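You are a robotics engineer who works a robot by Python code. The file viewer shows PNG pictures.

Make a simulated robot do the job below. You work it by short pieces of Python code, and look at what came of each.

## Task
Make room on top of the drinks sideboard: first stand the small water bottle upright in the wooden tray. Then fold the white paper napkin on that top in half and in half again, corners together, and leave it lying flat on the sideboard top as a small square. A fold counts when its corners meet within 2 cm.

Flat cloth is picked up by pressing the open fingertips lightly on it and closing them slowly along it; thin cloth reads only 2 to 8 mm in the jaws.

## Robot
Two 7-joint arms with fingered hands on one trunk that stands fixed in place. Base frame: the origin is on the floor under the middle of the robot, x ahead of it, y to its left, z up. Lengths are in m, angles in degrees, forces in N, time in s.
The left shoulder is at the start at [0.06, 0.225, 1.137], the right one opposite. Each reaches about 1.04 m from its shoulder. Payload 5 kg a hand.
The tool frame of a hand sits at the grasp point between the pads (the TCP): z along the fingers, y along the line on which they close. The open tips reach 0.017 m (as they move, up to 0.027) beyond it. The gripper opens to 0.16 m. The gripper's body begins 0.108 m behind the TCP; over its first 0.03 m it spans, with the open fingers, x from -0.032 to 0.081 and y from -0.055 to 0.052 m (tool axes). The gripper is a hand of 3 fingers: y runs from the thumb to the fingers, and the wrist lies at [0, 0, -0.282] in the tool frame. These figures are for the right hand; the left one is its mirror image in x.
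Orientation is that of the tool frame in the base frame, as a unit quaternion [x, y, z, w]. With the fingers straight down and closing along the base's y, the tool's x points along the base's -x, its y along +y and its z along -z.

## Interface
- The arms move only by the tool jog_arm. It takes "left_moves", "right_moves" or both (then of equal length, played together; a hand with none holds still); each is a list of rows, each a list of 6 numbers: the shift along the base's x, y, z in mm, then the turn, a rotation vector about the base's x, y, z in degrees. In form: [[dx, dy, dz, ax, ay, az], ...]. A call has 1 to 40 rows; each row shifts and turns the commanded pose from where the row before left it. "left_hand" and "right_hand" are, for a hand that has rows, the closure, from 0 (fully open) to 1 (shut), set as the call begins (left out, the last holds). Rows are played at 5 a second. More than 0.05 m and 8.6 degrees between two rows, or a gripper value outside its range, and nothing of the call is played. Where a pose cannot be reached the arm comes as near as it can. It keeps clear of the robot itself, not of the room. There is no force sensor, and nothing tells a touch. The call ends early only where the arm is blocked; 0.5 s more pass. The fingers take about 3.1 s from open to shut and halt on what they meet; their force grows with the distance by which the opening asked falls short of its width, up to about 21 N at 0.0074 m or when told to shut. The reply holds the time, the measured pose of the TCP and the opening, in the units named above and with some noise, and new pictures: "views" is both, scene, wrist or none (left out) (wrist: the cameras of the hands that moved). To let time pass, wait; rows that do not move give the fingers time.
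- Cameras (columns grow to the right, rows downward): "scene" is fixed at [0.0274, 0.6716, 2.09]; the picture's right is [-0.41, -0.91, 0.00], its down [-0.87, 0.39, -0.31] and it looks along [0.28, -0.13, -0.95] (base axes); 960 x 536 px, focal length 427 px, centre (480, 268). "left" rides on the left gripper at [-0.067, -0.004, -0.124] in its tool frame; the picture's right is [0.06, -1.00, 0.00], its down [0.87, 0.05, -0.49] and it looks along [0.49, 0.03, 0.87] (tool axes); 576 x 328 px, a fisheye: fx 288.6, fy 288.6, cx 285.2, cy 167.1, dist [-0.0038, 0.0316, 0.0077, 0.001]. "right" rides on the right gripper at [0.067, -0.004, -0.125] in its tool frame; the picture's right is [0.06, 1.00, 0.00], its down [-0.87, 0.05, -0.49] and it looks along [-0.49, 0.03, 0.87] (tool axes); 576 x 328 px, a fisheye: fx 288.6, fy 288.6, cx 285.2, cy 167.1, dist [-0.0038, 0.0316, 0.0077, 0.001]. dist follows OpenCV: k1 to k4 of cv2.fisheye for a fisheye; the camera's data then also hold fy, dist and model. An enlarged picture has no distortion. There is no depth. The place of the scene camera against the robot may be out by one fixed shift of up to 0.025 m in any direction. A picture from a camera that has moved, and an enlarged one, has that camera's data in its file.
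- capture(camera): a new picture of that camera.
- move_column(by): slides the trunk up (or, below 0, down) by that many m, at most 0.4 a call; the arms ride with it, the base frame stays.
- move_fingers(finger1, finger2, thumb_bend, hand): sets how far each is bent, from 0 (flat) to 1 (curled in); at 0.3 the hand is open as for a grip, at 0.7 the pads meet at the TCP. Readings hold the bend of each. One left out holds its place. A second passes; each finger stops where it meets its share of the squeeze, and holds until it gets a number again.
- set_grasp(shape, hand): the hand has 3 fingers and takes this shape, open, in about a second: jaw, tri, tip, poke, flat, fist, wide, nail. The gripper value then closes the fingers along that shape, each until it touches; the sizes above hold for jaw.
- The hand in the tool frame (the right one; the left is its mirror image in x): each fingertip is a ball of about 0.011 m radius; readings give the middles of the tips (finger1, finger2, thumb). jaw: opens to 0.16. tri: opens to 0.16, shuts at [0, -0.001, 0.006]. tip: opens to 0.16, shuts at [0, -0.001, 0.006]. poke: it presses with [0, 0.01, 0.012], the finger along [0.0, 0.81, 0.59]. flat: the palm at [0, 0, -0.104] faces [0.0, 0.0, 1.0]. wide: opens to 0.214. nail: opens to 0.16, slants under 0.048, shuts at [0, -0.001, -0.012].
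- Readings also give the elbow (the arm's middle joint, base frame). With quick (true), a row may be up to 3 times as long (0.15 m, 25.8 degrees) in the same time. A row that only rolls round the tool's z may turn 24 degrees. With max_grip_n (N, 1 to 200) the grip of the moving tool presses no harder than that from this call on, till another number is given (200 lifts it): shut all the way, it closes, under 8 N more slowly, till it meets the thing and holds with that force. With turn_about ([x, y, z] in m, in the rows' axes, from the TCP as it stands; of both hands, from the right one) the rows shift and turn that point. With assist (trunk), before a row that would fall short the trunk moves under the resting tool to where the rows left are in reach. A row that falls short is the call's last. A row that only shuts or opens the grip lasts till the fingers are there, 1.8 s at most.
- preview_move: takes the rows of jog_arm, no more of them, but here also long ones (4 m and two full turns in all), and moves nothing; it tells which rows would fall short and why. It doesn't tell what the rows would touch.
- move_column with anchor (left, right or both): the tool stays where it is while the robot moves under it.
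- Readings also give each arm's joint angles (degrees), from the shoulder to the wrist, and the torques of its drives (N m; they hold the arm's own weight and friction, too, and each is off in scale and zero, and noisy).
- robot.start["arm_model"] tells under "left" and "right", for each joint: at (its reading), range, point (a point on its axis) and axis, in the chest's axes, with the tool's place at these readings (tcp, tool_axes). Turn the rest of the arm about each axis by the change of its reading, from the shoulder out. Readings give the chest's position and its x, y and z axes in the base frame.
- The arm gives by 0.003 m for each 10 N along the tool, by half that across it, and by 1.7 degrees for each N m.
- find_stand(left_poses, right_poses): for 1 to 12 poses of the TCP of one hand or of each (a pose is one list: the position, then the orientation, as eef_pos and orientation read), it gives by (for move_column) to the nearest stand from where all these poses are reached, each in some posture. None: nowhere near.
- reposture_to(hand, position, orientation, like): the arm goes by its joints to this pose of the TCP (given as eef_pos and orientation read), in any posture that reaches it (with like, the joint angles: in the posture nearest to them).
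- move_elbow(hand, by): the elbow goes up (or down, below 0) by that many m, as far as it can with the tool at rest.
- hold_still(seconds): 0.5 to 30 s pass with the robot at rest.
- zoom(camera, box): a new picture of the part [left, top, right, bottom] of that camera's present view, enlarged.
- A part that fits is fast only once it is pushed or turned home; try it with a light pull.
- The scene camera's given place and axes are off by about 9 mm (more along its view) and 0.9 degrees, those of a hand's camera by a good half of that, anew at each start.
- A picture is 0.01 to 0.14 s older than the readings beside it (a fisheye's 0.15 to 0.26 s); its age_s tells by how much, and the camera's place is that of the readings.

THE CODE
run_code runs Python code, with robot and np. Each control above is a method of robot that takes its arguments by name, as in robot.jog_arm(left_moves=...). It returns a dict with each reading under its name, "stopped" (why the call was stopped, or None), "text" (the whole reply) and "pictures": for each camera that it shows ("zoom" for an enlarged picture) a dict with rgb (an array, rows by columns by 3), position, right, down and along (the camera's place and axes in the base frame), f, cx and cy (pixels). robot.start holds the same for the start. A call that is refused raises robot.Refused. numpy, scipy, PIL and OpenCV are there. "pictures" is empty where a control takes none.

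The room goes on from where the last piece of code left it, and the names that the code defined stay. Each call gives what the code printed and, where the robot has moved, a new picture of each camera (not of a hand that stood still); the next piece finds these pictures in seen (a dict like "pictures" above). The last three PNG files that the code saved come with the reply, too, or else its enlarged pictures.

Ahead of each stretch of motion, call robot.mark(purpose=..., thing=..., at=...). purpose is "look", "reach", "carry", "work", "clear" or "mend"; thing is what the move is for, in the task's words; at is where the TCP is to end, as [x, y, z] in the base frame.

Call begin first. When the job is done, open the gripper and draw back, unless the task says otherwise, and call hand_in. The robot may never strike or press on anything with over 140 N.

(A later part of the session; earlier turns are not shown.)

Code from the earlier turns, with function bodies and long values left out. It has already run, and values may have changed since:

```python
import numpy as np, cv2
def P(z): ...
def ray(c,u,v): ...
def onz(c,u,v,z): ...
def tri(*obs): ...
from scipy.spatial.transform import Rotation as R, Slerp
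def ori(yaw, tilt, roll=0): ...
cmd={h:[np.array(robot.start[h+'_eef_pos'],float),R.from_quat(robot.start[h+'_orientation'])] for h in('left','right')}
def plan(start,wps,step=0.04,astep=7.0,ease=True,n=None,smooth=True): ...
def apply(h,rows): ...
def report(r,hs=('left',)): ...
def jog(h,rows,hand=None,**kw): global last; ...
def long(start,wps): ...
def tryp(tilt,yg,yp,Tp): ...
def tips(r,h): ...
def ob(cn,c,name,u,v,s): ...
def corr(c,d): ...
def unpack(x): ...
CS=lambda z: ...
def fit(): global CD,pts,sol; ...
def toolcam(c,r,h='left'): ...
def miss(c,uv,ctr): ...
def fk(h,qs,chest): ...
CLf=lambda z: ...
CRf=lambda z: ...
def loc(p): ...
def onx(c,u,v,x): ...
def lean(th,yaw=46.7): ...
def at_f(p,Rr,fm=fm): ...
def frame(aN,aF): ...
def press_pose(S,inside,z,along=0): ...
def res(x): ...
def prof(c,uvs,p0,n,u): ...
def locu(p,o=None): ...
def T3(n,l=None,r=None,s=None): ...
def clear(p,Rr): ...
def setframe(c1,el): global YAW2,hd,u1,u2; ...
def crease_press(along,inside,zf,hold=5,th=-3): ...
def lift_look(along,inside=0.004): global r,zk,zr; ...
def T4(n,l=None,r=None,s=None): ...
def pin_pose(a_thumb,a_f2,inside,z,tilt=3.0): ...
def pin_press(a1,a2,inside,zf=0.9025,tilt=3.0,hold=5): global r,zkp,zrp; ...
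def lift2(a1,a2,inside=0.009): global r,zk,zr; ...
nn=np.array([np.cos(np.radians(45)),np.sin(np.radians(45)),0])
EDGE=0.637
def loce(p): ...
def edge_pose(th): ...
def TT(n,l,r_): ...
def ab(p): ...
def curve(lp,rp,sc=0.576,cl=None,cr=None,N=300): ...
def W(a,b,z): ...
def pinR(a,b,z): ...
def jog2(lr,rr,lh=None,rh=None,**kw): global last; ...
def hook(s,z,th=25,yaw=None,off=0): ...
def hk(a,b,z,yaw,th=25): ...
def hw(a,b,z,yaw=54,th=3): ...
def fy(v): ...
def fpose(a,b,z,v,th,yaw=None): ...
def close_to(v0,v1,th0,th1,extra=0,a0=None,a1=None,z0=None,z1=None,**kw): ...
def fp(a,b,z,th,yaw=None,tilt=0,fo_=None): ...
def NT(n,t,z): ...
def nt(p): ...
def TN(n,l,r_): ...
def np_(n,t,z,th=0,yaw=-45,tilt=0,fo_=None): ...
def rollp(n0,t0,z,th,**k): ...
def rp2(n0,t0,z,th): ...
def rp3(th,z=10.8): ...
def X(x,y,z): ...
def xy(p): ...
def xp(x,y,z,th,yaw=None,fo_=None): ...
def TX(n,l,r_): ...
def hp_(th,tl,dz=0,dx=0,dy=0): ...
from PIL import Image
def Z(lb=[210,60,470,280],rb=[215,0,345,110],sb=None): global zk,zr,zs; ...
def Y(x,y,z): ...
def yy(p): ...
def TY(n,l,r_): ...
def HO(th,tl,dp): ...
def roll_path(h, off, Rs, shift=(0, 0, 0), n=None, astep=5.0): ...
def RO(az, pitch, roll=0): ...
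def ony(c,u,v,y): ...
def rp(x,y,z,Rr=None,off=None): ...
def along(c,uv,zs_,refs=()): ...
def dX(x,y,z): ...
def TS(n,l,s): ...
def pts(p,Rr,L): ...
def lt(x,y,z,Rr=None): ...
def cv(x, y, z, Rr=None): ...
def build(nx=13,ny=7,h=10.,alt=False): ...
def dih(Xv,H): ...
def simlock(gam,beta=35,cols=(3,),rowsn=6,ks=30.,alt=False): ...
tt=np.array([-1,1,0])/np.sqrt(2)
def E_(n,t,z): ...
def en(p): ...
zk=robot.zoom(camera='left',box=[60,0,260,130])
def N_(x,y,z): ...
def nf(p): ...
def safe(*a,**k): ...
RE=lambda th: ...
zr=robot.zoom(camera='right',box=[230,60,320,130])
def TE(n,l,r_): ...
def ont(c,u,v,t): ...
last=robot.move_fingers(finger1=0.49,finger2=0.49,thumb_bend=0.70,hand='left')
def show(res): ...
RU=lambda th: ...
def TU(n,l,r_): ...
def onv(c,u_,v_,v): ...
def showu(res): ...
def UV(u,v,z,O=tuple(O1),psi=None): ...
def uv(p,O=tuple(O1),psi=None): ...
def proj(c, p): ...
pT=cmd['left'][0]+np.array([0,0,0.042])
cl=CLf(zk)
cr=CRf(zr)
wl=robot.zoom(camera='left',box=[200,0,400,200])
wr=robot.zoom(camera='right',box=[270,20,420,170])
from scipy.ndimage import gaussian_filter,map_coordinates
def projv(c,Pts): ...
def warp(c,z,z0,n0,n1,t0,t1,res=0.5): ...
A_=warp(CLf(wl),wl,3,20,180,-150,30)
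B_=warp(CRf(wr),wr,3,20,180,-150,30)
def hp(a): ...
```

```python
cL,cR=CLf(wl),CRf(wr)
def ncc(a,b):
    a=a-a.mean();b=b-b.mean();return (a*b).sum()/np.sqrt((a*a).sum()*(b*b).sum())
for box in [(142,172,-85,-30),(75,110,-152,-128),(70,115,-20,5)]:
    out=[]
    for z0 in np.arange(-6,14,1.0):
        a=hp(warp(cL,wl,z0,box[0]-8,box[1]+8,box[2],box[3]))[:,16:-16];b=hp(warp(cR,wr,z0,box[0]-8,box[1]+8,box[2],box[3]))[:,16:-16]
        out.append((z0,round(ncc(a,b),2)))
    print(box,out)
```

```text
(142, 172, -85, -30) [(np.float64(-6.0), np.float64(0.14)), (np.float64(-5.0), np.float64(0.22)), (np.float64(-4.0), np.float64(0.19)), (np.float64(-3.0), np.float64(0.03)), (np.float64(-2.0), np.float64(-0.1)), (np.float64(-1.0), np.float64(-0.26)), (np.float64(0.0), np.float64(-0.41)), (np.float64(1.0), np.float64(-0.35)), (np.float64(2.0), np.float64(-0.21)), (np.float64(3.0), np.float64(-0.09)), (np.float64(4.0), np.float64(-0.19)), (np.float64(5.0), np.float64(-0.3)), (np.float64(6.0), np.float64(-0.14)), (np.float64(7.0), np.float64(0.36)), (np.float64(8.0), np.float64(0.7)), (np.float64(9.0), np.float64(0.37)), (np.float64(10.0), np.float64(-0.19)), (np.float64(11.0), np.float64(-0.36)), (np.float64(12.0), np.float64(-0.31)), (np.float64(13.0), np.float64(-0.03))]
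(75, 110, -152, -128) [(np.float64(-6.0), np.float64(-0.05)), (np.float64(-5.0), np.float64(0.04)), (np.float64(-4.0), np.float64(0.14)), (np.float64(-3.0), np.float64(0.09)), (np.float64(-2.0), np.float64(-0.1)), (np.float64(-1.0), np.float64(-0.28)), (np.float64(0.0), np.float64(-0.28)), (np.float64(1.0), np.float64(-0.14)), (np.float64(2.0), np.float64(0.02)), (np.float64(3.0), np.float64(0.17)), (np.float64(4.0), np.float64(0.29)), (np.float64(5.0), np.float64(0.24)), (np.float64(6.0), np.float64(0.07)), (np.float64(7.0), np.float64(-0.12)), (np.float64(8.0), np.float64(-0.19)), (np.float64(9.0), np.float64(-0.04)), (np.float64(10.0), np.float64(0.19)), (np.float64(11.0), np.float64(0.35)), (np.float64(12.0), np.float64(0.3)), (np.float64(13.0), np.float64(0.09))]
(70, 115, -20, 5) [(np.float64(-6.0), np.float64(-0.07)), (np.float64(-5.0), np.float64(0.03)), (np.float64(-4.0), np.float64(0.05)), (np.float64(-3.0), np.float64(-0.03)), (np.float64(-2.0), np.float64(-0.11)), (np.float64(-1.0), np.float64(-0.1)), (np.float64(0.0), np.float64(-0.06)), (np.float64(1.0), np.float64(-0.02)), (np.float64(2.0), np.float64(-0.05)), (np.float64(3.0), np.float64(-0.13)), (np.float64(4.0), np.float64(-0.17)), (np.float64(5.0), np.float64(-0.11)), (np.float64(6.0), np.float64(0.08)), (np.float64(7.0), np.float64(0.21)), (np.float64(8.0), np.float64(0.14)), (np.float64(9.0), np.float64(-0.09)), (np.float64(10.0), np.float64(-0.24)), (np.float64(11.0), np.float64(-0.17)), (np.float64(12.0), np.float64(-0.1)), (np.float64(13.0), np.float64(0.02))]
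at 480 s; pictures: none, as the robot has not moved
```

```python
for px,z in [((275,434),0.928),((272,330),0.925),((285,200),0.922)]: print(uv(onz(cl,*px,z)))
pT=UV(7.5,-4.5,27)
robot.mark(purpose='work',thing='white paper napkin',at=[float(x) for x in UV(7.5,-4.5,23)])
rows=plan(cmd['left'],[(UV(7.5,-4.5,50),RU(2)),(UV(7.5,-4.5,40),RU(2)),(pT,RU(2))],step=0.005,astep=2)
print(len(rows))
jog('left',rows,hand=0.955)
print([uv(p) for p in tips(last,'left')])
Z(lb=[190,70,380,260],rb=[268,48,368,128])
```

```text
[ -8.9 -30.3  28. ]
[-8.1 -8.4 25. ]
[-4.1 16.5 22. ]
10
t 482.3 stopped None chest [-0.0004, 0.0007, 1.1376]
left pos [0.5786 0.456  0.9283] err mm [-0.8 -0.5  1.3] ang [ 0.08 -0.07  0.17] open 0.0076 bend [0.68, 0.69, 0.68]
  tips [[-0.0145, 0.0143, 0.0065], [0.0153, 0.0134, 0.0054], [0.0003, -0.0161, 0.0049]]
  q [61.5, 47.9, 65.4, 96.4, -94.0, 87.0, -152.8] tau [-5.94, -33.9, 12.94, -4.3, -0.04, 0.01, 0.06] elbow [0.2401, 0.5531, 1.2937]
[array([-7.5,  9.9, 21.3]), array([ -6.6, -19.9,  22.4]), array([22.8, -4.8, 24. ])]
at 482 s; pictures: scene, left, a.png, b.png
```

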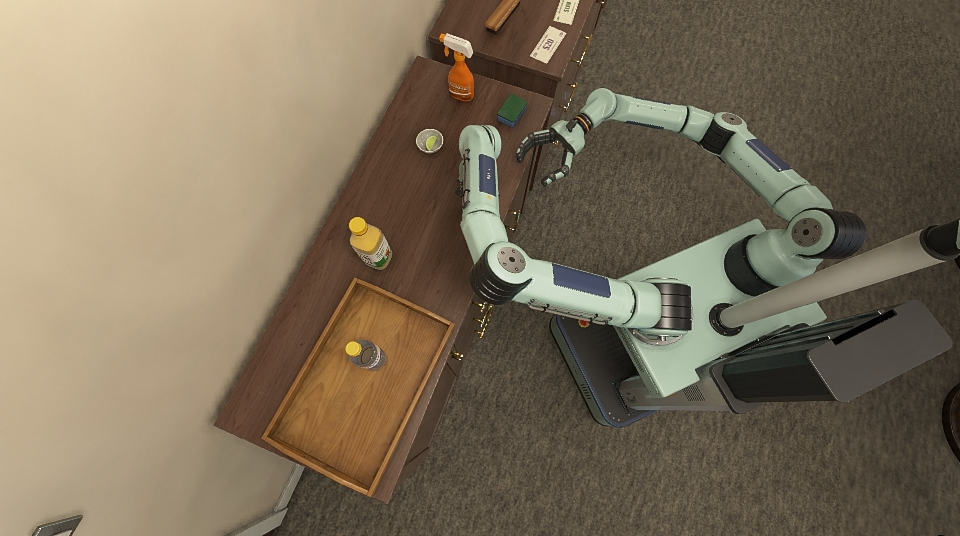

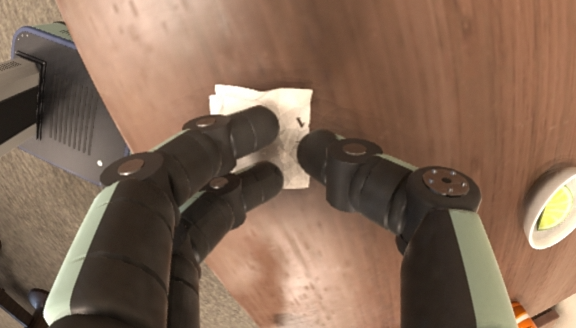

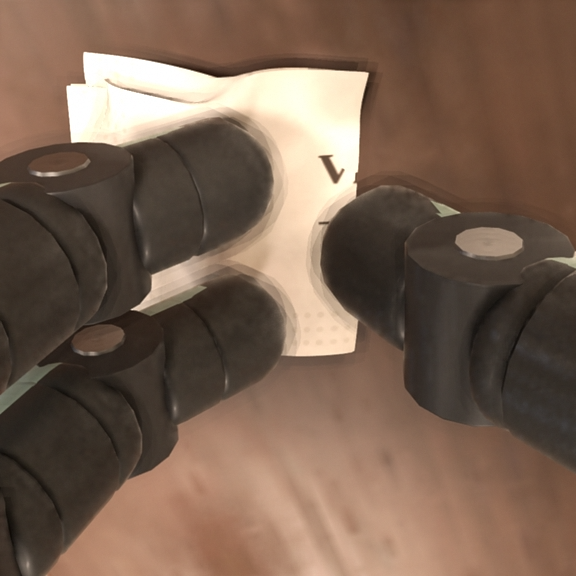

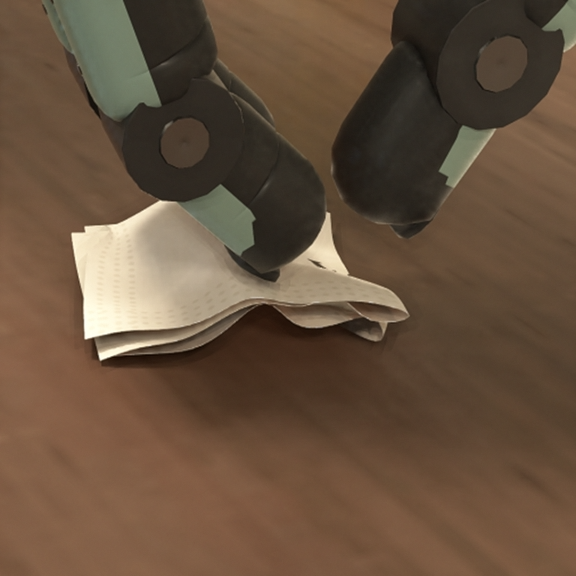

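```python
ua=UV(1,0,0)-UV(0,0,0);ua/=np.linalg.norm(ua)
off=np.array([0,0.014,0.006])
p0,R0=cmd['left'];c0=p0+R0.apply(off)
R1=R.from_rotvec(ua*np.radians(4.5))*RU(-0.5)
p1=c0+np.array([0,0,-0.0030])-R1.apply(off)
rows=plan(cmd['left'],[(p1,R1)],step=0.002,astep=1.5,n=5)
jog('left',rows)
print([uv(p) for p in tips(last,'left')])
Z(lb=[190,70,380,260],rb=[268,48,368,128])
```

```text
t 485.8 stopped None chest [0.0008, -0.0007, 1.1361]
left pos [0.5577 0.4566 0.9284] err mm [ 1.7 -0.1  3.4] ang [ 0.11 -0.07  0.31] open 0.0071 bend [0.68, 0.68, 0.68]
  tips [[-0.0151, 0.0145, 0.0071], [0.0153, 0.0134, 0.0054], [0.0003, -0.0161, 0.0049]]
  q [59.3, 49.2, 65.5, 96.1, -100.1, 97.5, -35.6] tau [-6.7, -33.3, 12.46, -4.12, -0.07, 0.26, 0.05] elbow [0.2534, 0.5461, 1.2867]
[array([-17.7, -13.1,  19.3]), array([ 8.3,  2.6, 22.1]), array([-19.2,  20.7,  25.3])]
at 486 s; pictures: scene, left, a.png, b.png
```

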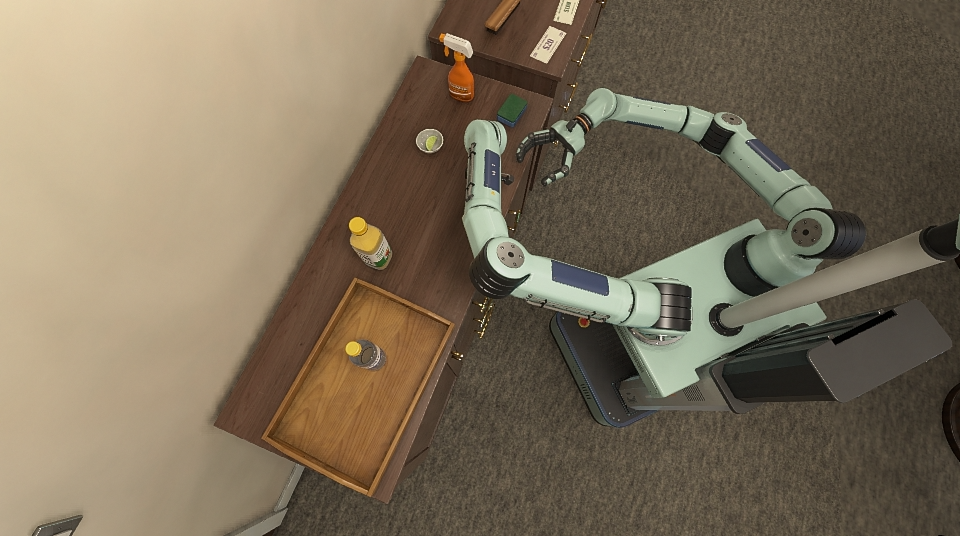

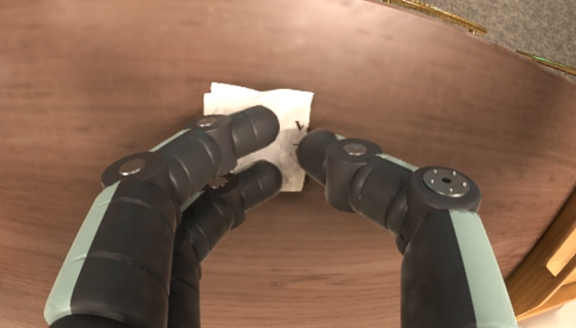

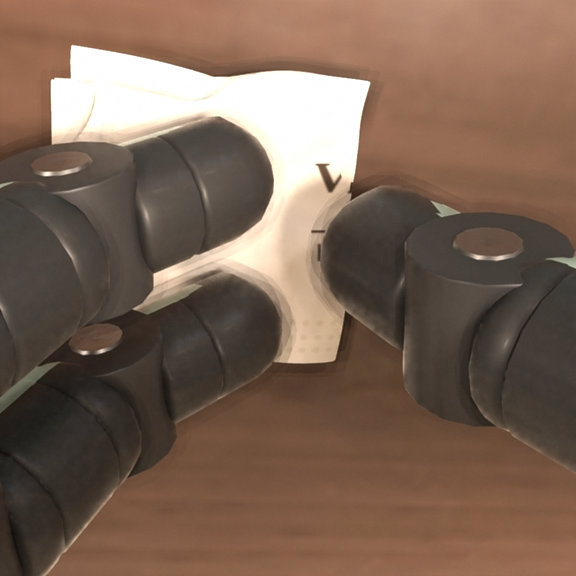

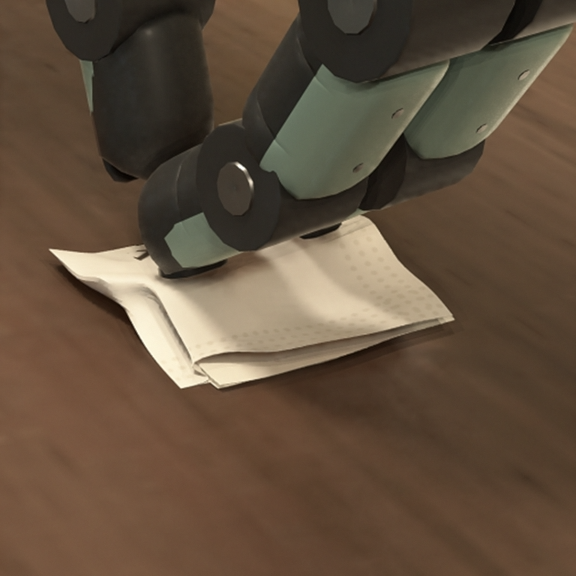

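```python
Rc_=cmd['left'][1]
print(Rc_.as_matrix().round(3))
print(en(cmd['left'][0]),[en(p) for p in tips(last,'left')])
```

```text
[[ 0.53   0.844 -0.075]
 [ 0.847 -0.525  0.083]
 [ 0.03  -0.108 -0.994]]
[ 79.  -70.2  25. ] [array([ 68.9, -88.2,  19.3]), array([ 98.2, -80.3,  22.1]), array([ 76.8, -55.3,  25.3])]
at 486 s; pictures: none, as the robot has not moved
```

```python
Rprev=R0
R0=R.from_quat([0,1,0,0])
print('check',np.degrees((RU(2)*Rprev.inv()).magnitude()))
assert np.degrees((RU(2)*Rprev.inv()).magnitude())<0.5
yv=-Rc_.apply([0,1,0]);PSI=float(np.degrees(np.arctan2(yv@tt,yv@nn)));print(PSI)
tp_=tips(last,'left');mid_=en((tp_[0]+tp_[1])/2)[:2];a_=np.radians(PSI)
O2=mid_+3*np.array([-np.sin(a_),np.cos(a_)])*1.5-3*np.array([np.cos(a_),np.sin(a_)])
def UV(u,v,z,O=tuple(O2)):
    a=np.radians(PSI)
    return E_(O[0]+u*np.cos(a)-v*np.sin(a),O[1]+u*np.sin(a)+v*np.cos(a),z)
def uv(p,O=tuple(O2)):
    a=np.radians(PSI);e=en(p);d=e[:2]-np.array(O)
    return np.array([d[0]*np.cos(a)+d[1]*np.sin(a),-d[0]*np.sin(a)+d[1]*np.cos(a),e[2]]).round(1)
print([uv(p) for p in tp_])
ua=UV(1,0,0)-UV(0,0,0);ua/=np.linalg.norm(ua)
off_=np.array([0,0.014,0.006])
cc0=cmd['left'][0]+Rc_.apply(off_)
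Rn_=R.from_rotvec(ua*np.radians(3.0))*RU(0)
print('turn',(Rn_*Rc_.inv()).as_rotvec(degrees=True).round(1))
pn_=cc0+np.array([0,0,-0.0005])-Rn_.apply(off_)
print([uv(pn_+Rn_.apply(x)) for x in last['left_fingertips']],[uv(cmd['left'][0]+Rc_.apply(x)) for x in last['left_fingertips']])
```

```text
check 1.2736576301676013e-14
103.14477323689967
[array([ 2.5, 10.7, 19.3]), array([  3.6, -19.6,  22.1]), array([32.8, -4.5, 25.3])]
turn [-7.3 -2.7  0.3]
[array([ 4. , 11.7, 16.7]), array([  5.1, -18.8,  16.8]), array([34.6, -3.8, 18.1])] [array([ 4.2, 11.6, 15.9]), array([  4.9, -18.7,  18.6]), array([34.3, -3.7, 21.9])]
at 486 s; pictures: none, as the robot has not moved
```

```python
Rn_=R.from_rotvec(ua*np.radians(4.5))*RU(0.5)
pn_=cc0+np.array([0,0,-0.0009])-Rn_.apply(off_)
rows=plan(cmd['left'],[(pn_,Rn_)],step=0.002,astep=2.5,n=5)
assert np.abs(np.array(rows).sum(0)[3:]).max()<12 and np.abs(np.array(rows).sum(0)[:3]).max()<5
robot.mark(purpose='work',thing='white paper napkin',at=[float(x) for x in pn_])
jog('left',rows)
print([uv(p) for p in tips(last,'left')])
Z(lb=[170,60,370,260],rb=[262,48,372,138])
```

```text
t 487.1 stopped None chest [0.0008, -0.0006, 1.1361]
left pos [0.5565 0.4593 0.9269] err mm [0.8 1.7 4.2] ang [ 0.27 -0.17  0.18] open 0.0069 bend [0.68, 0.68, 0.68]
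  tips [[-0.0154, 0.0147, 0.007], [0.0151, 0.014, 0.0074], [0.0003, -0.0161, 0.0049]]
  q [64.4, 51.1, 69.5, 94.2, -94.4, 94.7, -40.0] tau [-5.88, -33.84, 13.74, -3.65, 0.24, 0.12, 0.06] elbow [0.2315, 0.5664, 1.2691]
[array([ 4. , 10. , 20.9]), array([  4.8, -20.3,  18.3]), array([34.9, -5.7, 22.1])]
at 487 s; pictures: scene, left, a.png, b.png
```

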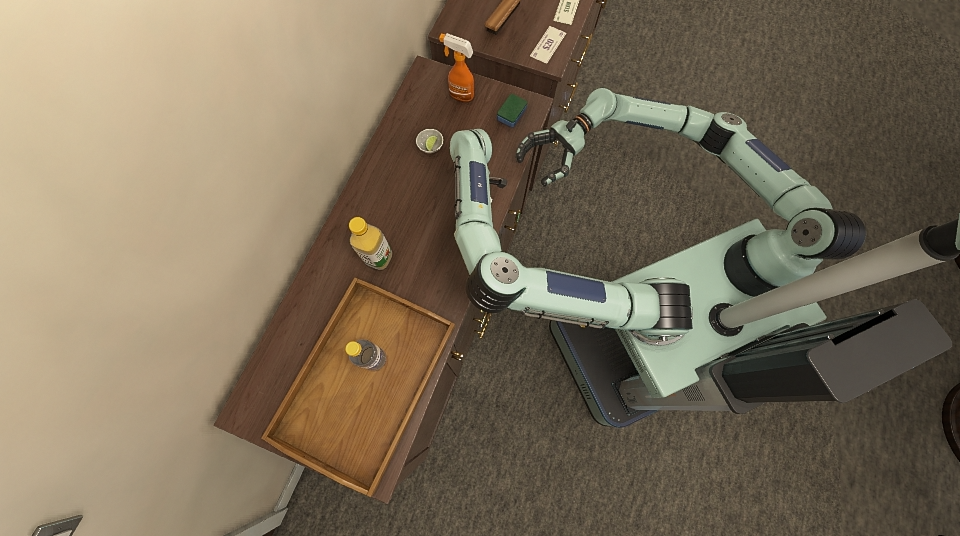

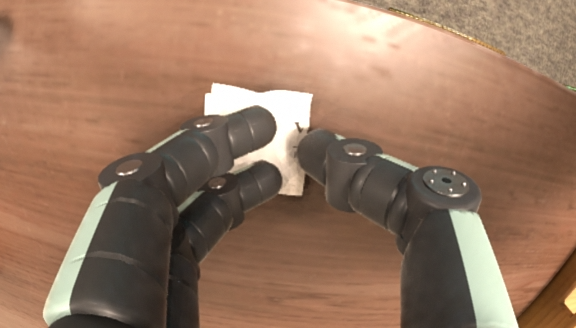

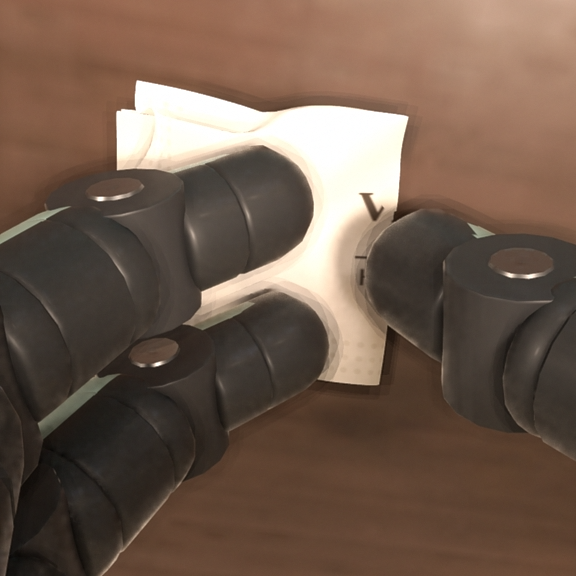

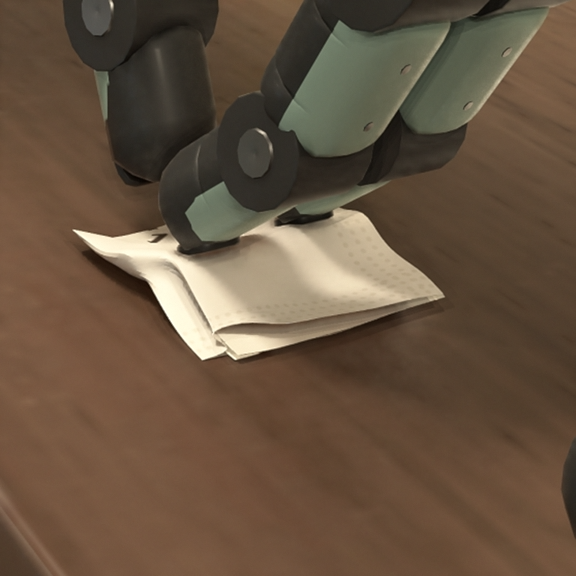

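```python
jog('left',[[0,0,-1,0,0,0]]*2)
print([uv(p) for p in tips(last,'left')])
zq=robot.zoom(camera='right',box=[272,62,362,122]);Image.fromarray(P(zq)['rgb']).save('c.png')
pT=cmd['left'][0]+np.array([0,0,0.046])
robot.mark(purpose='clear',thing='white paper napkin',at=[float(x) for x in pT])
rows=plan(cmd['left'],[(cmd['left'][0]+np.array([0,0,0.012]),cmd['left'][1])],step=0.003,n=4,ease=False)
rows+=[[0,0,z,0,0,0] for z in (5,7,9,9,4)]
jog('left',rows)
print([uv(p) for p in tips(last,'left')])
Z(lb=[180,50,350,220],rb=[262,48,372,138])
```

```text
t 488.0 stopped None chest [0.0008, -0.0007, 1.1361]
left pos [0.5569 0.458  0.9241] err mm [1.2 0.4 3.4] ang [ 0.37 -0.11  0.23] open 0.0078 bend [0.68, 0.68, 0.68]
  tips [[-0.0154, 0.0143, 0.0054], [0.0145, 0.0146, 0.0061], [0.0003, -0.0161, 0.0049]]
  q [64.5, 51.3, 69.4, 94.5, -94.5, 94.3, -39.6] tau [-5.94, -34.28, 12.85, -4.05, 0.26, 0.38, -0.03] elbow [0.2334, 0.5642, 1.2668]
[array([ 3.4, 10.8, 19.7]), array([  3.2, -18.9,  16.8]), array([33.8, -4.8, 19.4])]
t 490.3 stopped None chest [0.0008, -0.0005, 1.1366]
left pos [0.5567 0.4568 0.9704] err mm [ 1.  -0.8  3.7] ang [ 0.27 -0.17  0.18] open 0.0074 bend [0.68, 0.68, 0.68]
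  tips [[-0.0154, 0.0143, 0.0054], [0.0144, 0.0136, 0.0068], [0.0003, -0.0161, 0.0049]]
  q [64.3, 48.0, 72.1, 92.9, -92.9, 99.0, -42.8] tau [-6.27, -34.41, 13.42, -5.06, 0.11, 0.3, -0.03] elbow [0.2278, 0.5568, 1.2917]
[array([ 2.9, 11.9, 66. ]), array([  3.7, -17.7,  62.4]), array([33.4, -3.7, 65.6])]
at 490 s; pictures: scene, left, c.png, a.png, b.png
```

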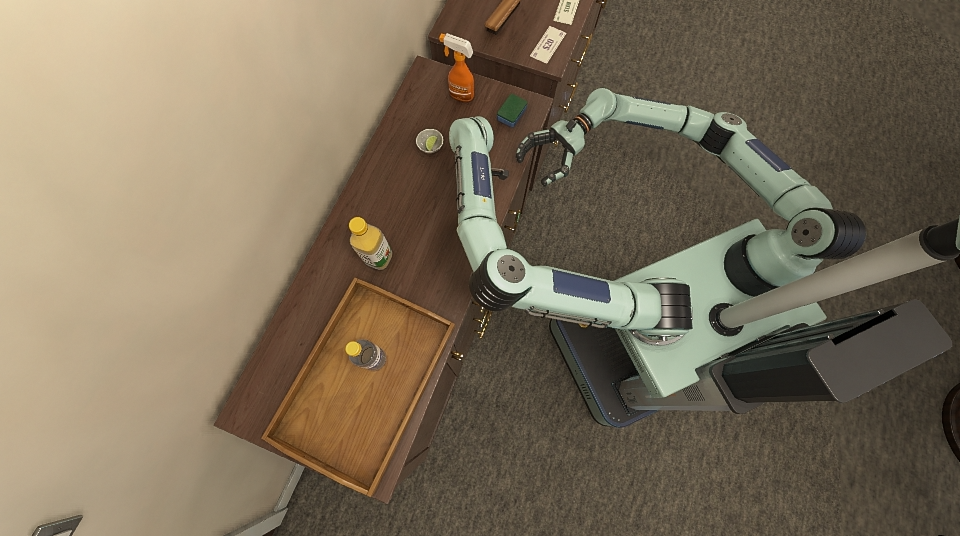

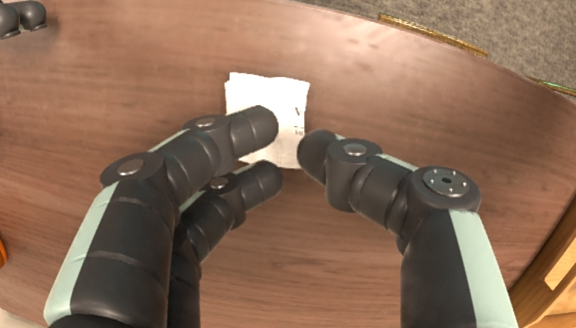

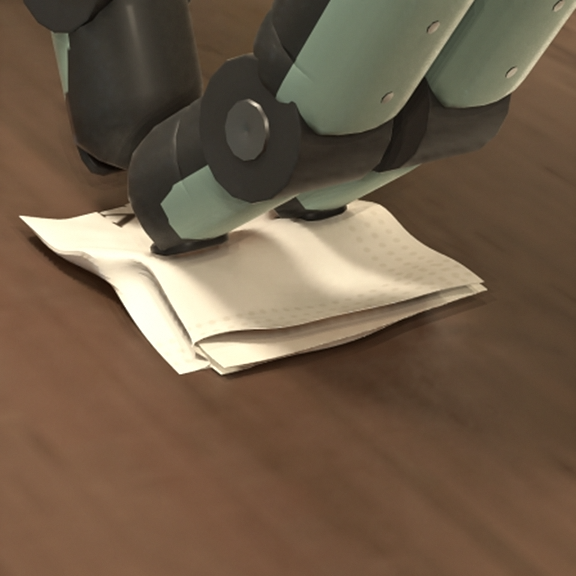

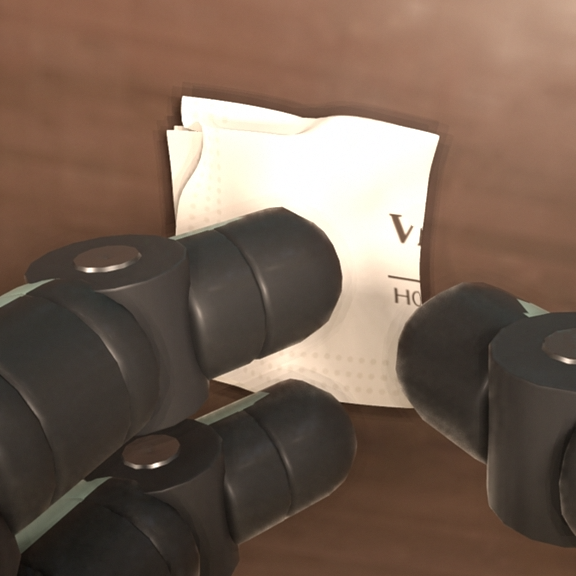

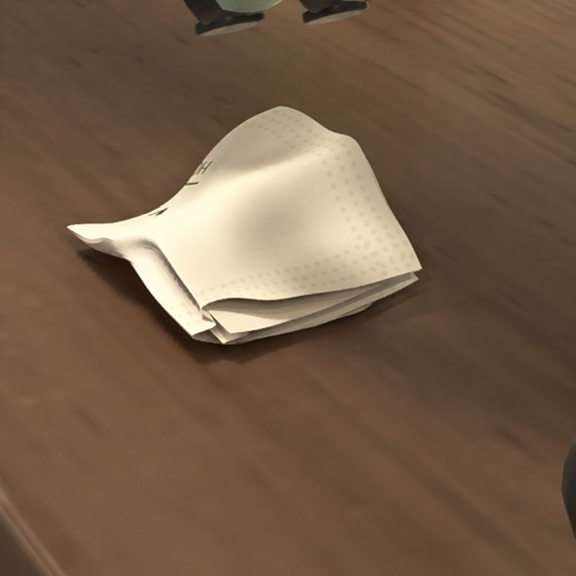

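```python
cl=CLf(zk);cr=CRf(zr)
print(uv(P(zk)['position']),uv(P(zr)['position']))
TU('fold folded corner',(440,135),(68,227));TU('tab',(182,96),(192,335));TU('fold open corner',(167,130),(229,333));TU('L1 fold corner',(201,125),(201,308));TU('NF?',(418,409),(283,107))
print('L1 open end')
showu(curve([(215,380),(250,391),(345,402),(380,406),(410,408)],[(421,270),(400,225),(375,175),(357,143),(345,135),(330,131),(305,115),(283,107),(265,112)],sc=1))
print('folded side')
showu(curve([(432,170),(424,220),(420,260),(421,300)],[(68,227),(110,225),(150,213),(175,195),(200,165),(230,133),(260,113),(283,107)],sc=1))
print('L1 open side')
showu(curve([(198,165),(185,190),(176,220)],[(201,308),(230,298),(270,300),(330,290),(380,279),(421,270)],sc=1))
print([uv(onz(cr,421,270,z)) for z in (0.908,0.912,0.916,0.92)])
robot.zoom(camera='right',box=[270,58,350,122])
```

```text
[ 22.1  52.  199. ] [-192.6  214.8  145.5]
fold folded corner [34.5 21.  11.2] [0.4 0.4]
tab [-16.8  31.   10.3] [0.9 0.9]
fold open corner [-20.8  24.7  10.5] [1. 1.]
L1 fold corner [-13.4  25.7  13.1] [0.9 0.9]
NF? [ 26.1 -32.9  29.2] [2.3 2.3]
L1 open end
[-12.5 -19.1  35.6] 0.0 [361. 150.]
[ -5.8 -21.6  36. ] 0.0 [346. 135.]
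[ 12.6 -26.1  34.2] 0.0 [297. 112.]
[ 19.7 -28.1  32.6] 0.0 [281. 108.]
[ 25.9 -30.5  29.3] 0.1 [267. 112.]
folded side
[33.1 14.4 10.3] 0.0 [ 94. 226.]
[31.2  4.1 10.4] 0.0 [133. 218.]
[29.9 -4.  12.4] 0.0 [164. 203.]
[ 29.5 -11.3  16.9] 0.0 [190. 177.]
L1 open side
[-14.3  18.7  13.5] 0.1 [225. 300.]
[-17.5  14.   13.6] 0.0 [253. 299.]
[-20.4   7.8  13.3] 0.0 [283. 298.]
[array([-21.7, -35.9,   8. ]), array([-26.7, -28.8,  12. ]), array([-31.8, -21.6,  16. ]), array([-36.8, -14.5,  20. ])]
at 490 s; pictures: 940_zoom.png
```

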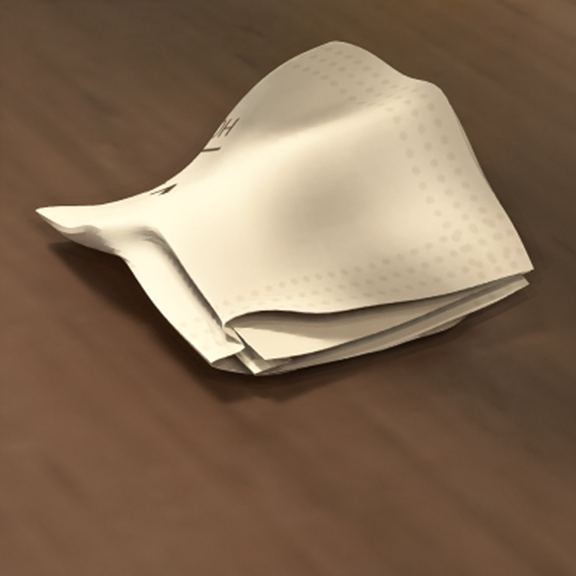

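```python
def table_z(boxes,lb=[120,0,400,280],rb=[240,20,420,200]):
    wl=robot.zoom(camera='left',box=lb);wr=robot.zoom(camera='right',box=rb)
    cL,cR=CLf(wl),CRf(wr)
    for box in boxes:
        out=[]
        for z0 in np.arange(-6,14,0.5):
            a=hp(warp(cL,wl,z0,box[0]-8,box[1]+8,box[2],box[3]))[:,16:-16];b=hp(warp(cR,wr,z0,box[0]-8,box[1]+8,box[2],box[3]))[:,16:-16]
            out.append((round(float(ncc(a,b)),2),float(z0)))
        print(box,sorted(out)[::-1][:5])
    A_=warp(cL,wl,3,0,180,-170,10);B_=warp(cR,wr,3,0,180,-170,10)
    Image.fromarray(np.clip(128+np.hstack([hp(A_),hp(B_)])*2500,0,255).astype(np.uint8)).resize((1280,640)).save('a.png')
table_z([(15,45,-110,-50),(25,50,-140,-100),(125,160,-85,-60),(40,80,-40,-10)])
zs=robot.zoom(camera='scene',box=[440,130,540,230]);Image.fromarray(P(zs)['rgb']).save('c.png')
```

```text
(15, 45, -110, -50) [(0.6, 5.0), (0.58, 5.5), (0.56, 4.5), (0.5, 6.0), (0.46, 4.0)]
(25, 50, -140, -100) [(0.61, 13.0), (0.6, 13.5), (0.6, 12.5), (0.57, 12.0), (0.49, 11.5)]
(125, 160, -85, -60) [(0.09, -3.5), (0.09, -4.0), (0.09, -4.5), (0.08, -3.0), (0.08, -5.0)]
(40, 80, -40, -10) [(0.82, 7.0), (0.81, 7.5), (0.76, 6.5), (0.75, 8.0), (0.66, 6.0)]
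at 490 s; pictures: a.png, c.png
```

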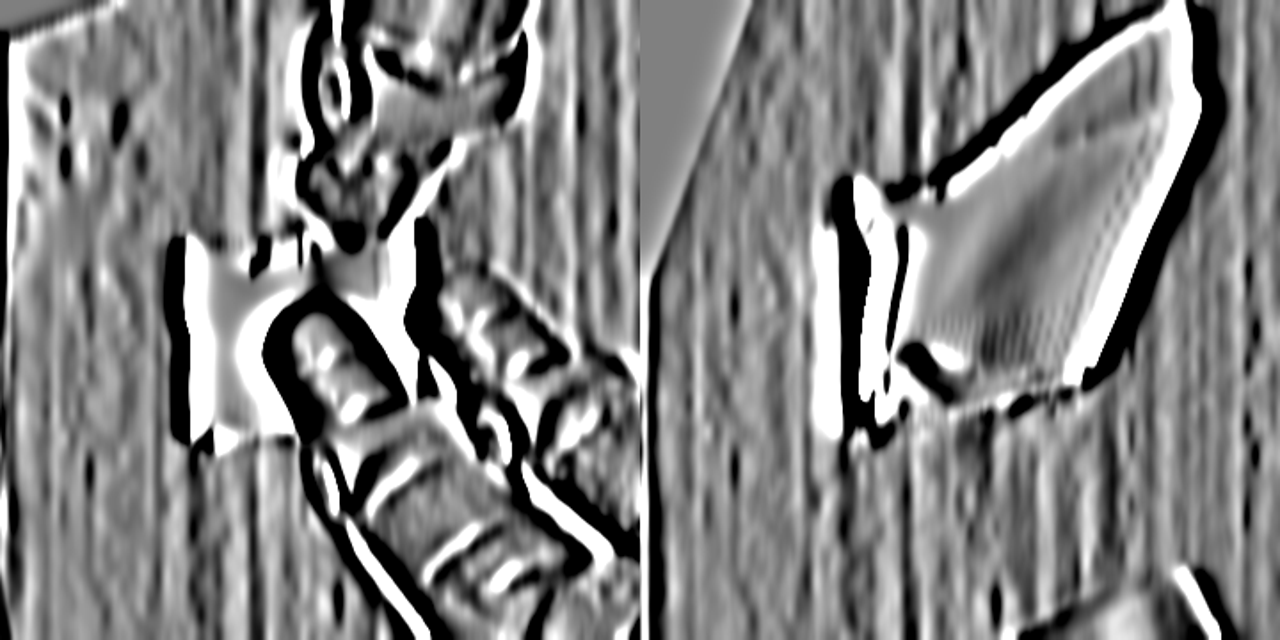

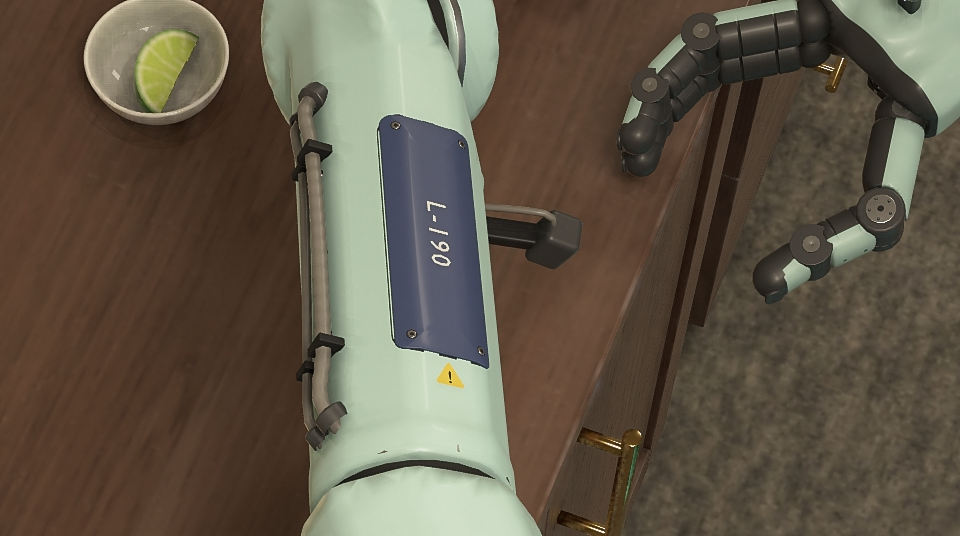

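```python
O3=en(UV(3,-2.5,0))[:2];PSI=94.6;ORG=O3.copy()
def UV(u,v,z):
    a=np.radians(PSI)
    return E_(ORG[0]+u*np.cos(a)-v*np.sin(a),ORG[1]+u*np.sin(a)+v*np.cos(a),z)
def uv(p):
    a=np.radians(PSI);e=en(p);d=e[:2]-ORG
    return np.array([d[0]*np.cos(a)+d[1]*np.sin(a),-d[0]*np.sin(a)+d[1]*np.cos(a),e[2]]).round(1)
print(ORG)
fof=np.array([0,0.014,0.006])
land=at_f(UV(12.5,-3,17.0),RU(2),fof)
rowsA=plan(cmd['left'],[at_f(UV(12.5,-3,46),RU(2),fof),at_f(UV(12.5,-3,32),RU(2),fof),land],step=0.006,astep=3)
wps=[]
for ps in np.linspace(94.6,-12,9)[1:]:
    PSI=float(ps);wps.append(at_f(UV(12.5,-3,17.0),RU(2),fof))
rowsB=plan(land,wps,step=0.01,astep=7.5)
leanp=at_f(UV(5.5,-3,16.0),RU(39),fof)
rowsC=plan(wps[-1],[leanp],step=0.01,astep=6)
PSI=94.6
print(len(rowsA),len(rowsB),len(rowsC),np.array(rowsA).sum(0).round(1),np.array(rowsB).sum(0).round(1),np.array(rowsC).sum(0).round(1))
print(robot.preview_move(left_moves=rowsA+rowsB+rowsC)['text'][:600])
```

```text
[ 81.7 -84.8]
11 17 9 [ -5.6  10.  -43.2   4.5  -1.4  -8.6] [  41.7   -7.5    0.    -0.     0.  -106.6] [-11.5  -7.4   6.   20.2 -31.   -0. ]
every row is in reach
left fingertips at the last pose, as now bent (base frame): [[0.567, 0.461, 0.919], [0.584, 0.436, 0.918], [0.594, 0.461, 0.939]]
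at 490 s; pictures: scene
```

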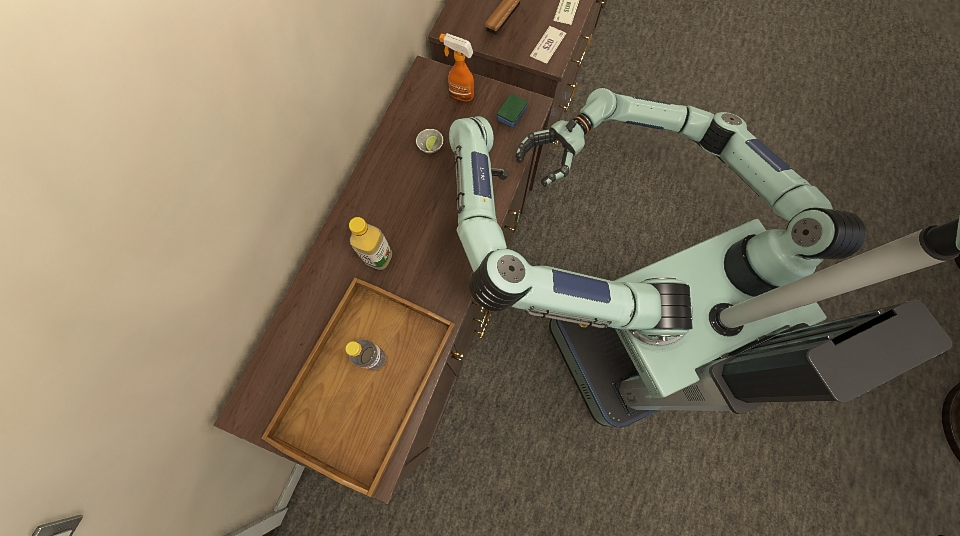

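```python
robot.mark(purpose='reach',thing='white paper napkin',at=[float(x) for x in land[0]])
jog('left',rowsA)
print([uv(p) for p in tips(last,'left')])
Z(lb=[170,60,370,260],rb=[262,48,372,138])
```

```text
t 492.8 stopped None chest [0.0009, -0.0006, 1.1357]
left pos [0.5524 0.4662 0.9279] err mm [ 2.3 -1.4  4.4] ang [-0.07 -0.08  0.2 ] open 0.0074 bend [0.68, 0.68, 0.68]
  tips [[-0.0154, 0.0143, 0.0054], [0.0144, 0.0136, 0.0068], [0.0003, -0.0161, 0.0049]]
  q [65.0, 49.4, 69.5, 97.9, -97.9, 93.5, -44.6] tau [-6.31, -33.52, 13.15, -4.64, 0.01, 0.16, -0.02] elbow [0.2244, 0.5646, 1.2776]
[array([ 9.5, 11.9, 22. ]), array([ 10.3, -17.9,  20.7]), array([39.9, -3.7, 23.5])]
at 493 s; pictures: scene, left, a.png, b.png
```

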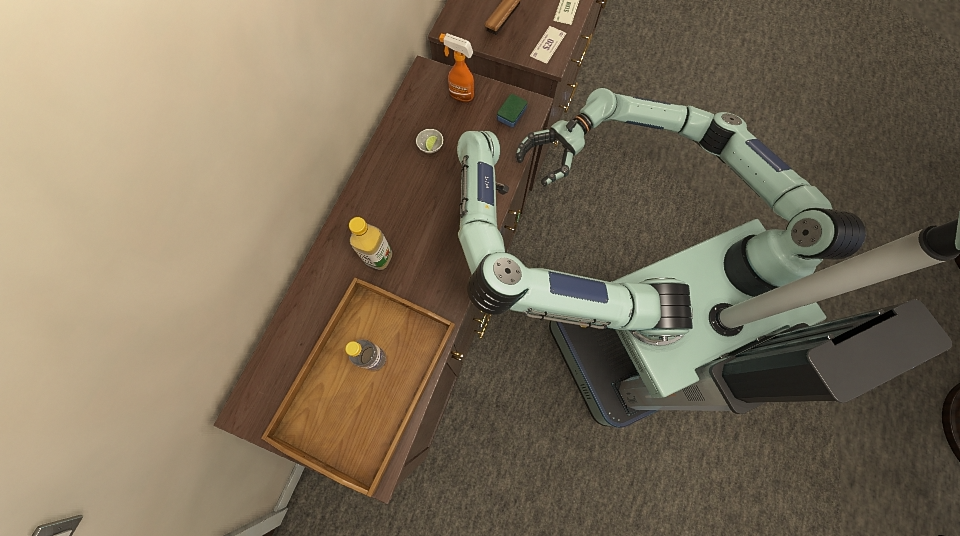

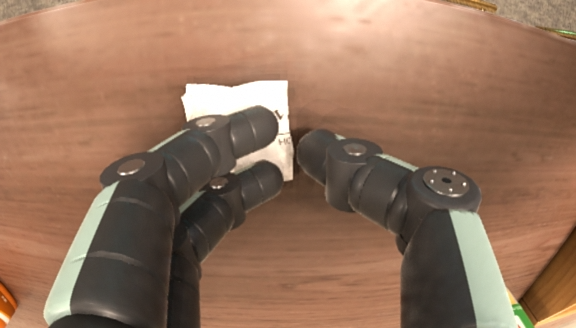

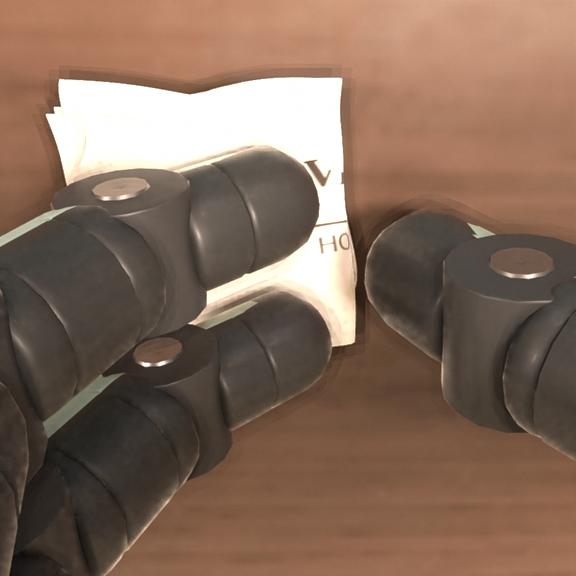

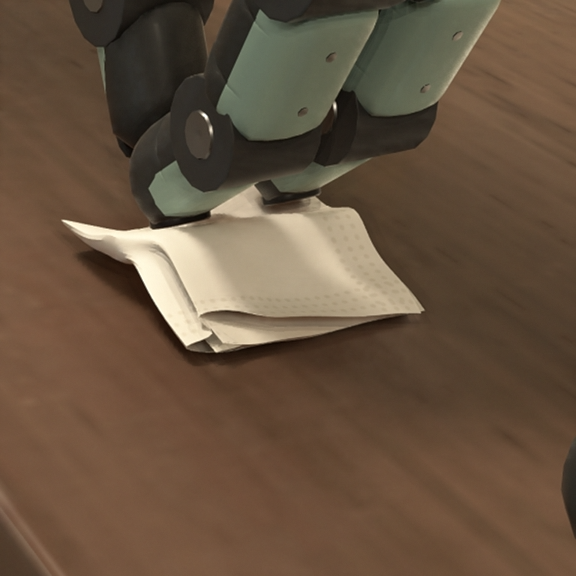

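```python
wps=[]
for k,ps in enumerate(np.linspace(94.6,-18,9)[1:]):
    PSI=float(ps);wps.append(at_f(UV(12.5,-3,15.8+2.6*k/7),RU(2),fof))
rowsB=[[0,0,-1.2,0,0,0]]+plan((cmd['left'][0]-np.array([0,0,0.0012]),cmd['left'][1]),wps,step=0.01,astep=7.5)
print(len(rowsB),np.array(rowsB).sum(0).round(1))
robot.mark(purpose='mend',thing='white paper napkin',at=[float(x) for x in wps[-1][0]])
jog('left',rowsB)
print([uv(p) for p in tips(last,'left')])
Z(lb=[170,60,370,260],rb=[262,48,372,138])
```

```text
19 [  42.8  -10.1    1.4   -0.    -0.  -112.6]
t 497.1 stopped None chest [-0.0004, 0.0006, 1.1381]
left pos [0.5929 0.4583 0.9277] err mm [-0.   0.8  2.8] ang [-0.1  -0.19  0.22] open 0.0078 bend [0.68, 0.68, 0.68]
  tips [[-0.0154, 0.0143, 0.0054], [0.0149, 0.0146, 0.0064], [0.0003, -0.0161, 0.0049]]
  q [60.1, 49.8, 65.5, 93.3, -95.3, 88.6, -156.3] tau [-6.92, -34.9, 13.18, -5.02, -0.02, 0.03, 0.07] elbow [0.2481, 0.5536, 1.2806]
[array([12.5, 13.1, 21.7]), array([ 12.3, -17.2,  20.8]), array([42.9, -2.5, 23.4])]
at 497 s; pictures: scene, left, a.png, b.png
```

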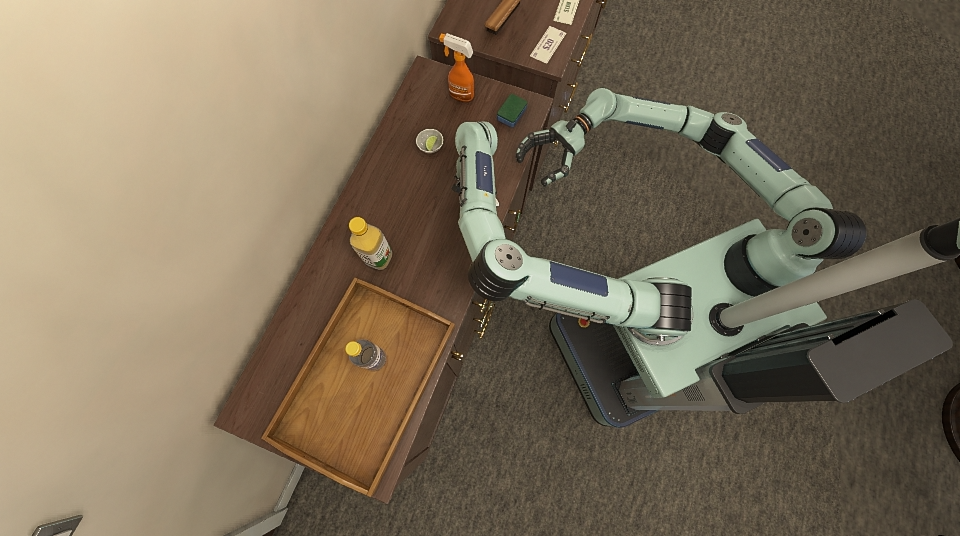

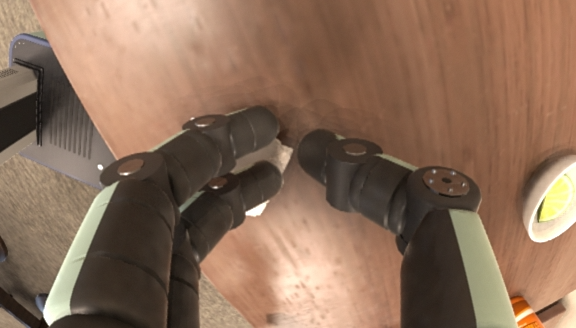

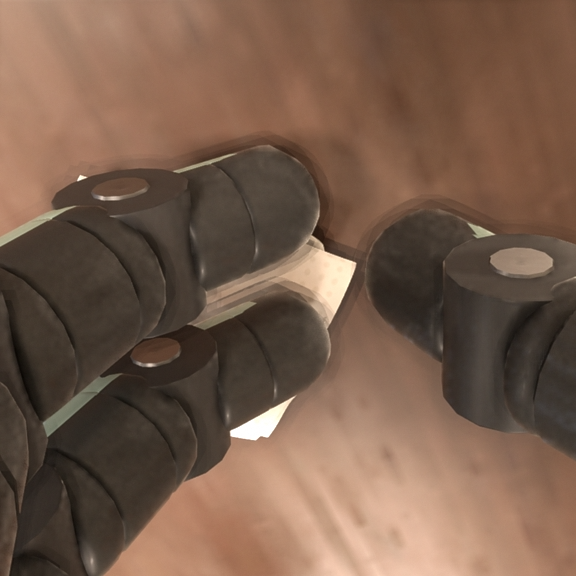

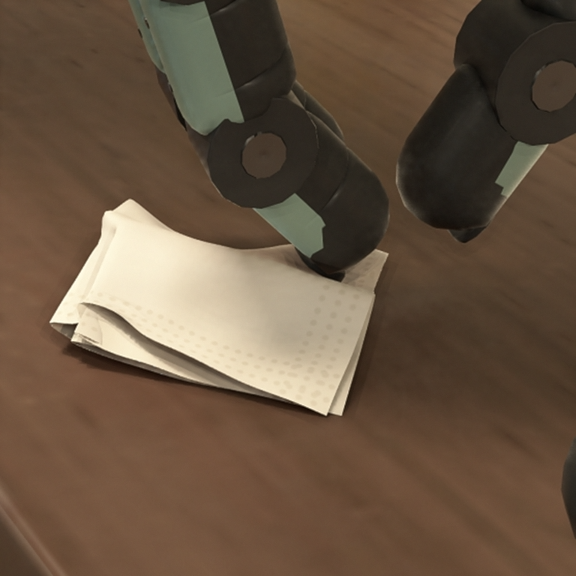

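```python
cl=CLf(zk);cr=CRf(zr)
pNF=TE('NF',(356,262),(388,253));pNO=TE('NO',(256,440),(328,415));pUO=TE('UO',(267,436),(343,415));pF=TE('fold folded corner',(80,175),(131,199))
for q in [(50,323),(73,342),(80,304)]: print([en(onz(cr,*q,z)) for z in (0.907,0.912)])
print([en(p) for p in tips(last,'left')])
d_=en(pNF)-en(pNO);print(np.degrees(np.arctan2(d_[1],d_[0])));d_=en(pF)-en(pNF);print(np.degrees(np.arctan2(d_[1],d_[0]))-90)
```

```text
NF [109.2 -98.5  12.5] [0.0019, 0.0019]
NO [  68.4 -138.7    3.9] [0.0019, 0.0019]
UO [  71.4 -139.2    3.4] [0.0021, 0.0021]
fold folded corner [ 67.2 -59.8  15.5] [0.0002, 0.0002]
[array([ 32.7, -91.2,   7. ]), array([ 28.7, -99.7,  12. ])]
[array([  33.7, -100.1,    7. ]), array([  29.6, -108.3,   12. ])]
[array([ 42.1, -86. ,   7. ]), array([ 37.7, -94.7,  12. ])]
[array([ 97.6, -76.2,  21.7]), array([  88.1, -105. ,   20.8]), array([ 121.7, -100.4,   23.4])]
44.57559458063852
47.34164546219915
at 497 s; pictures: none, as the robot has not moved
```

```python
PSI=-18.
f2o=np.array([0.015,0.0143,0.006])
c2=cmd['left'][0]+cmd['left'][1].apply(f2o);print(en(c2))
pos_=np.zeros(2);ph_=161.6;pts_=[]
for k in range(56):
    az_=np.radians(265-k*1.0);pos_=pos_+np.array([np.cos(az_),np.sin(az_)])
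    ph_-=np.degrees(np.sin(az_-np.radians(ph_))/48)
    if k%14==13: pts_.append(pos_.copy())
print(np.round(pts_,1),ph_-116.6)
ua=UV(1,0,0)-UV(0,0,0);ua/=np.linalg.norm(ua)
wps=[]
for k,q in enumerate(pts_):
    Rk=R.from_rotvec(ua*np.radians(min(10,7+3*k)))*RU(2)
    wps.append(at_f(c2+(q[0]*nn+q[1]*tt)/1000-np.array([0,0,0.0004]),Rk,f2o))
rows=plan(cmd['left'],wps,step=0.007,astep=3.5)
print(len(rows),np.array(rows).sum(0).round(1))
robot.mark(purpose='mend',thing='white paper napkin',at=[float(x) for x in wps[-1][0]])
jog('left',rows)
print([en(p) for p in tips(last,'left')])
Z(lb=[150,40,370,260],rb=[262,70,382,170])
```

```text
[  87.7 -105.7   18.4]
[[ -2.8 -13.7]
 [ -8.8 -26.3]
 [-17.7 -37.1]
 [-28.9 -45.4]] -18.730252749792285
11 [ 12.3 -53.7   2.1   8.9   4.5   0. ]
t 499.7 stopped None chest [-0.0005, 0.0004, 1.1379]
left pos [0.6043 0.4046 0.9297] err mm [-0.9  0.8  2.7] ang [ 0.09 -0.23  0.08] open 0.0078 bend [0.68, 0.68, 0.68]
  tips [[-0.0154, 0.0143, 0.0054], [0.0149, 0.0146, 0.0064], [0.0003, -0.0161, 0.0049]]
  q [46.0, 49.9, 57.6, 92.9, -101.6, 96.4, -149.4] tau [-7.39, -34.87, 12.68, -5.34, -0.1, 0.18, -0.01] elbow [0.3054, 0.5012, 1.2938]
[array([  68. , -121.5,   26.5]), array([  58.6, -149.6,   20.3]), array([  92. , -145.8,   25.4])]
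at 500 s; pictures: scene, left, a.png, b.png
```

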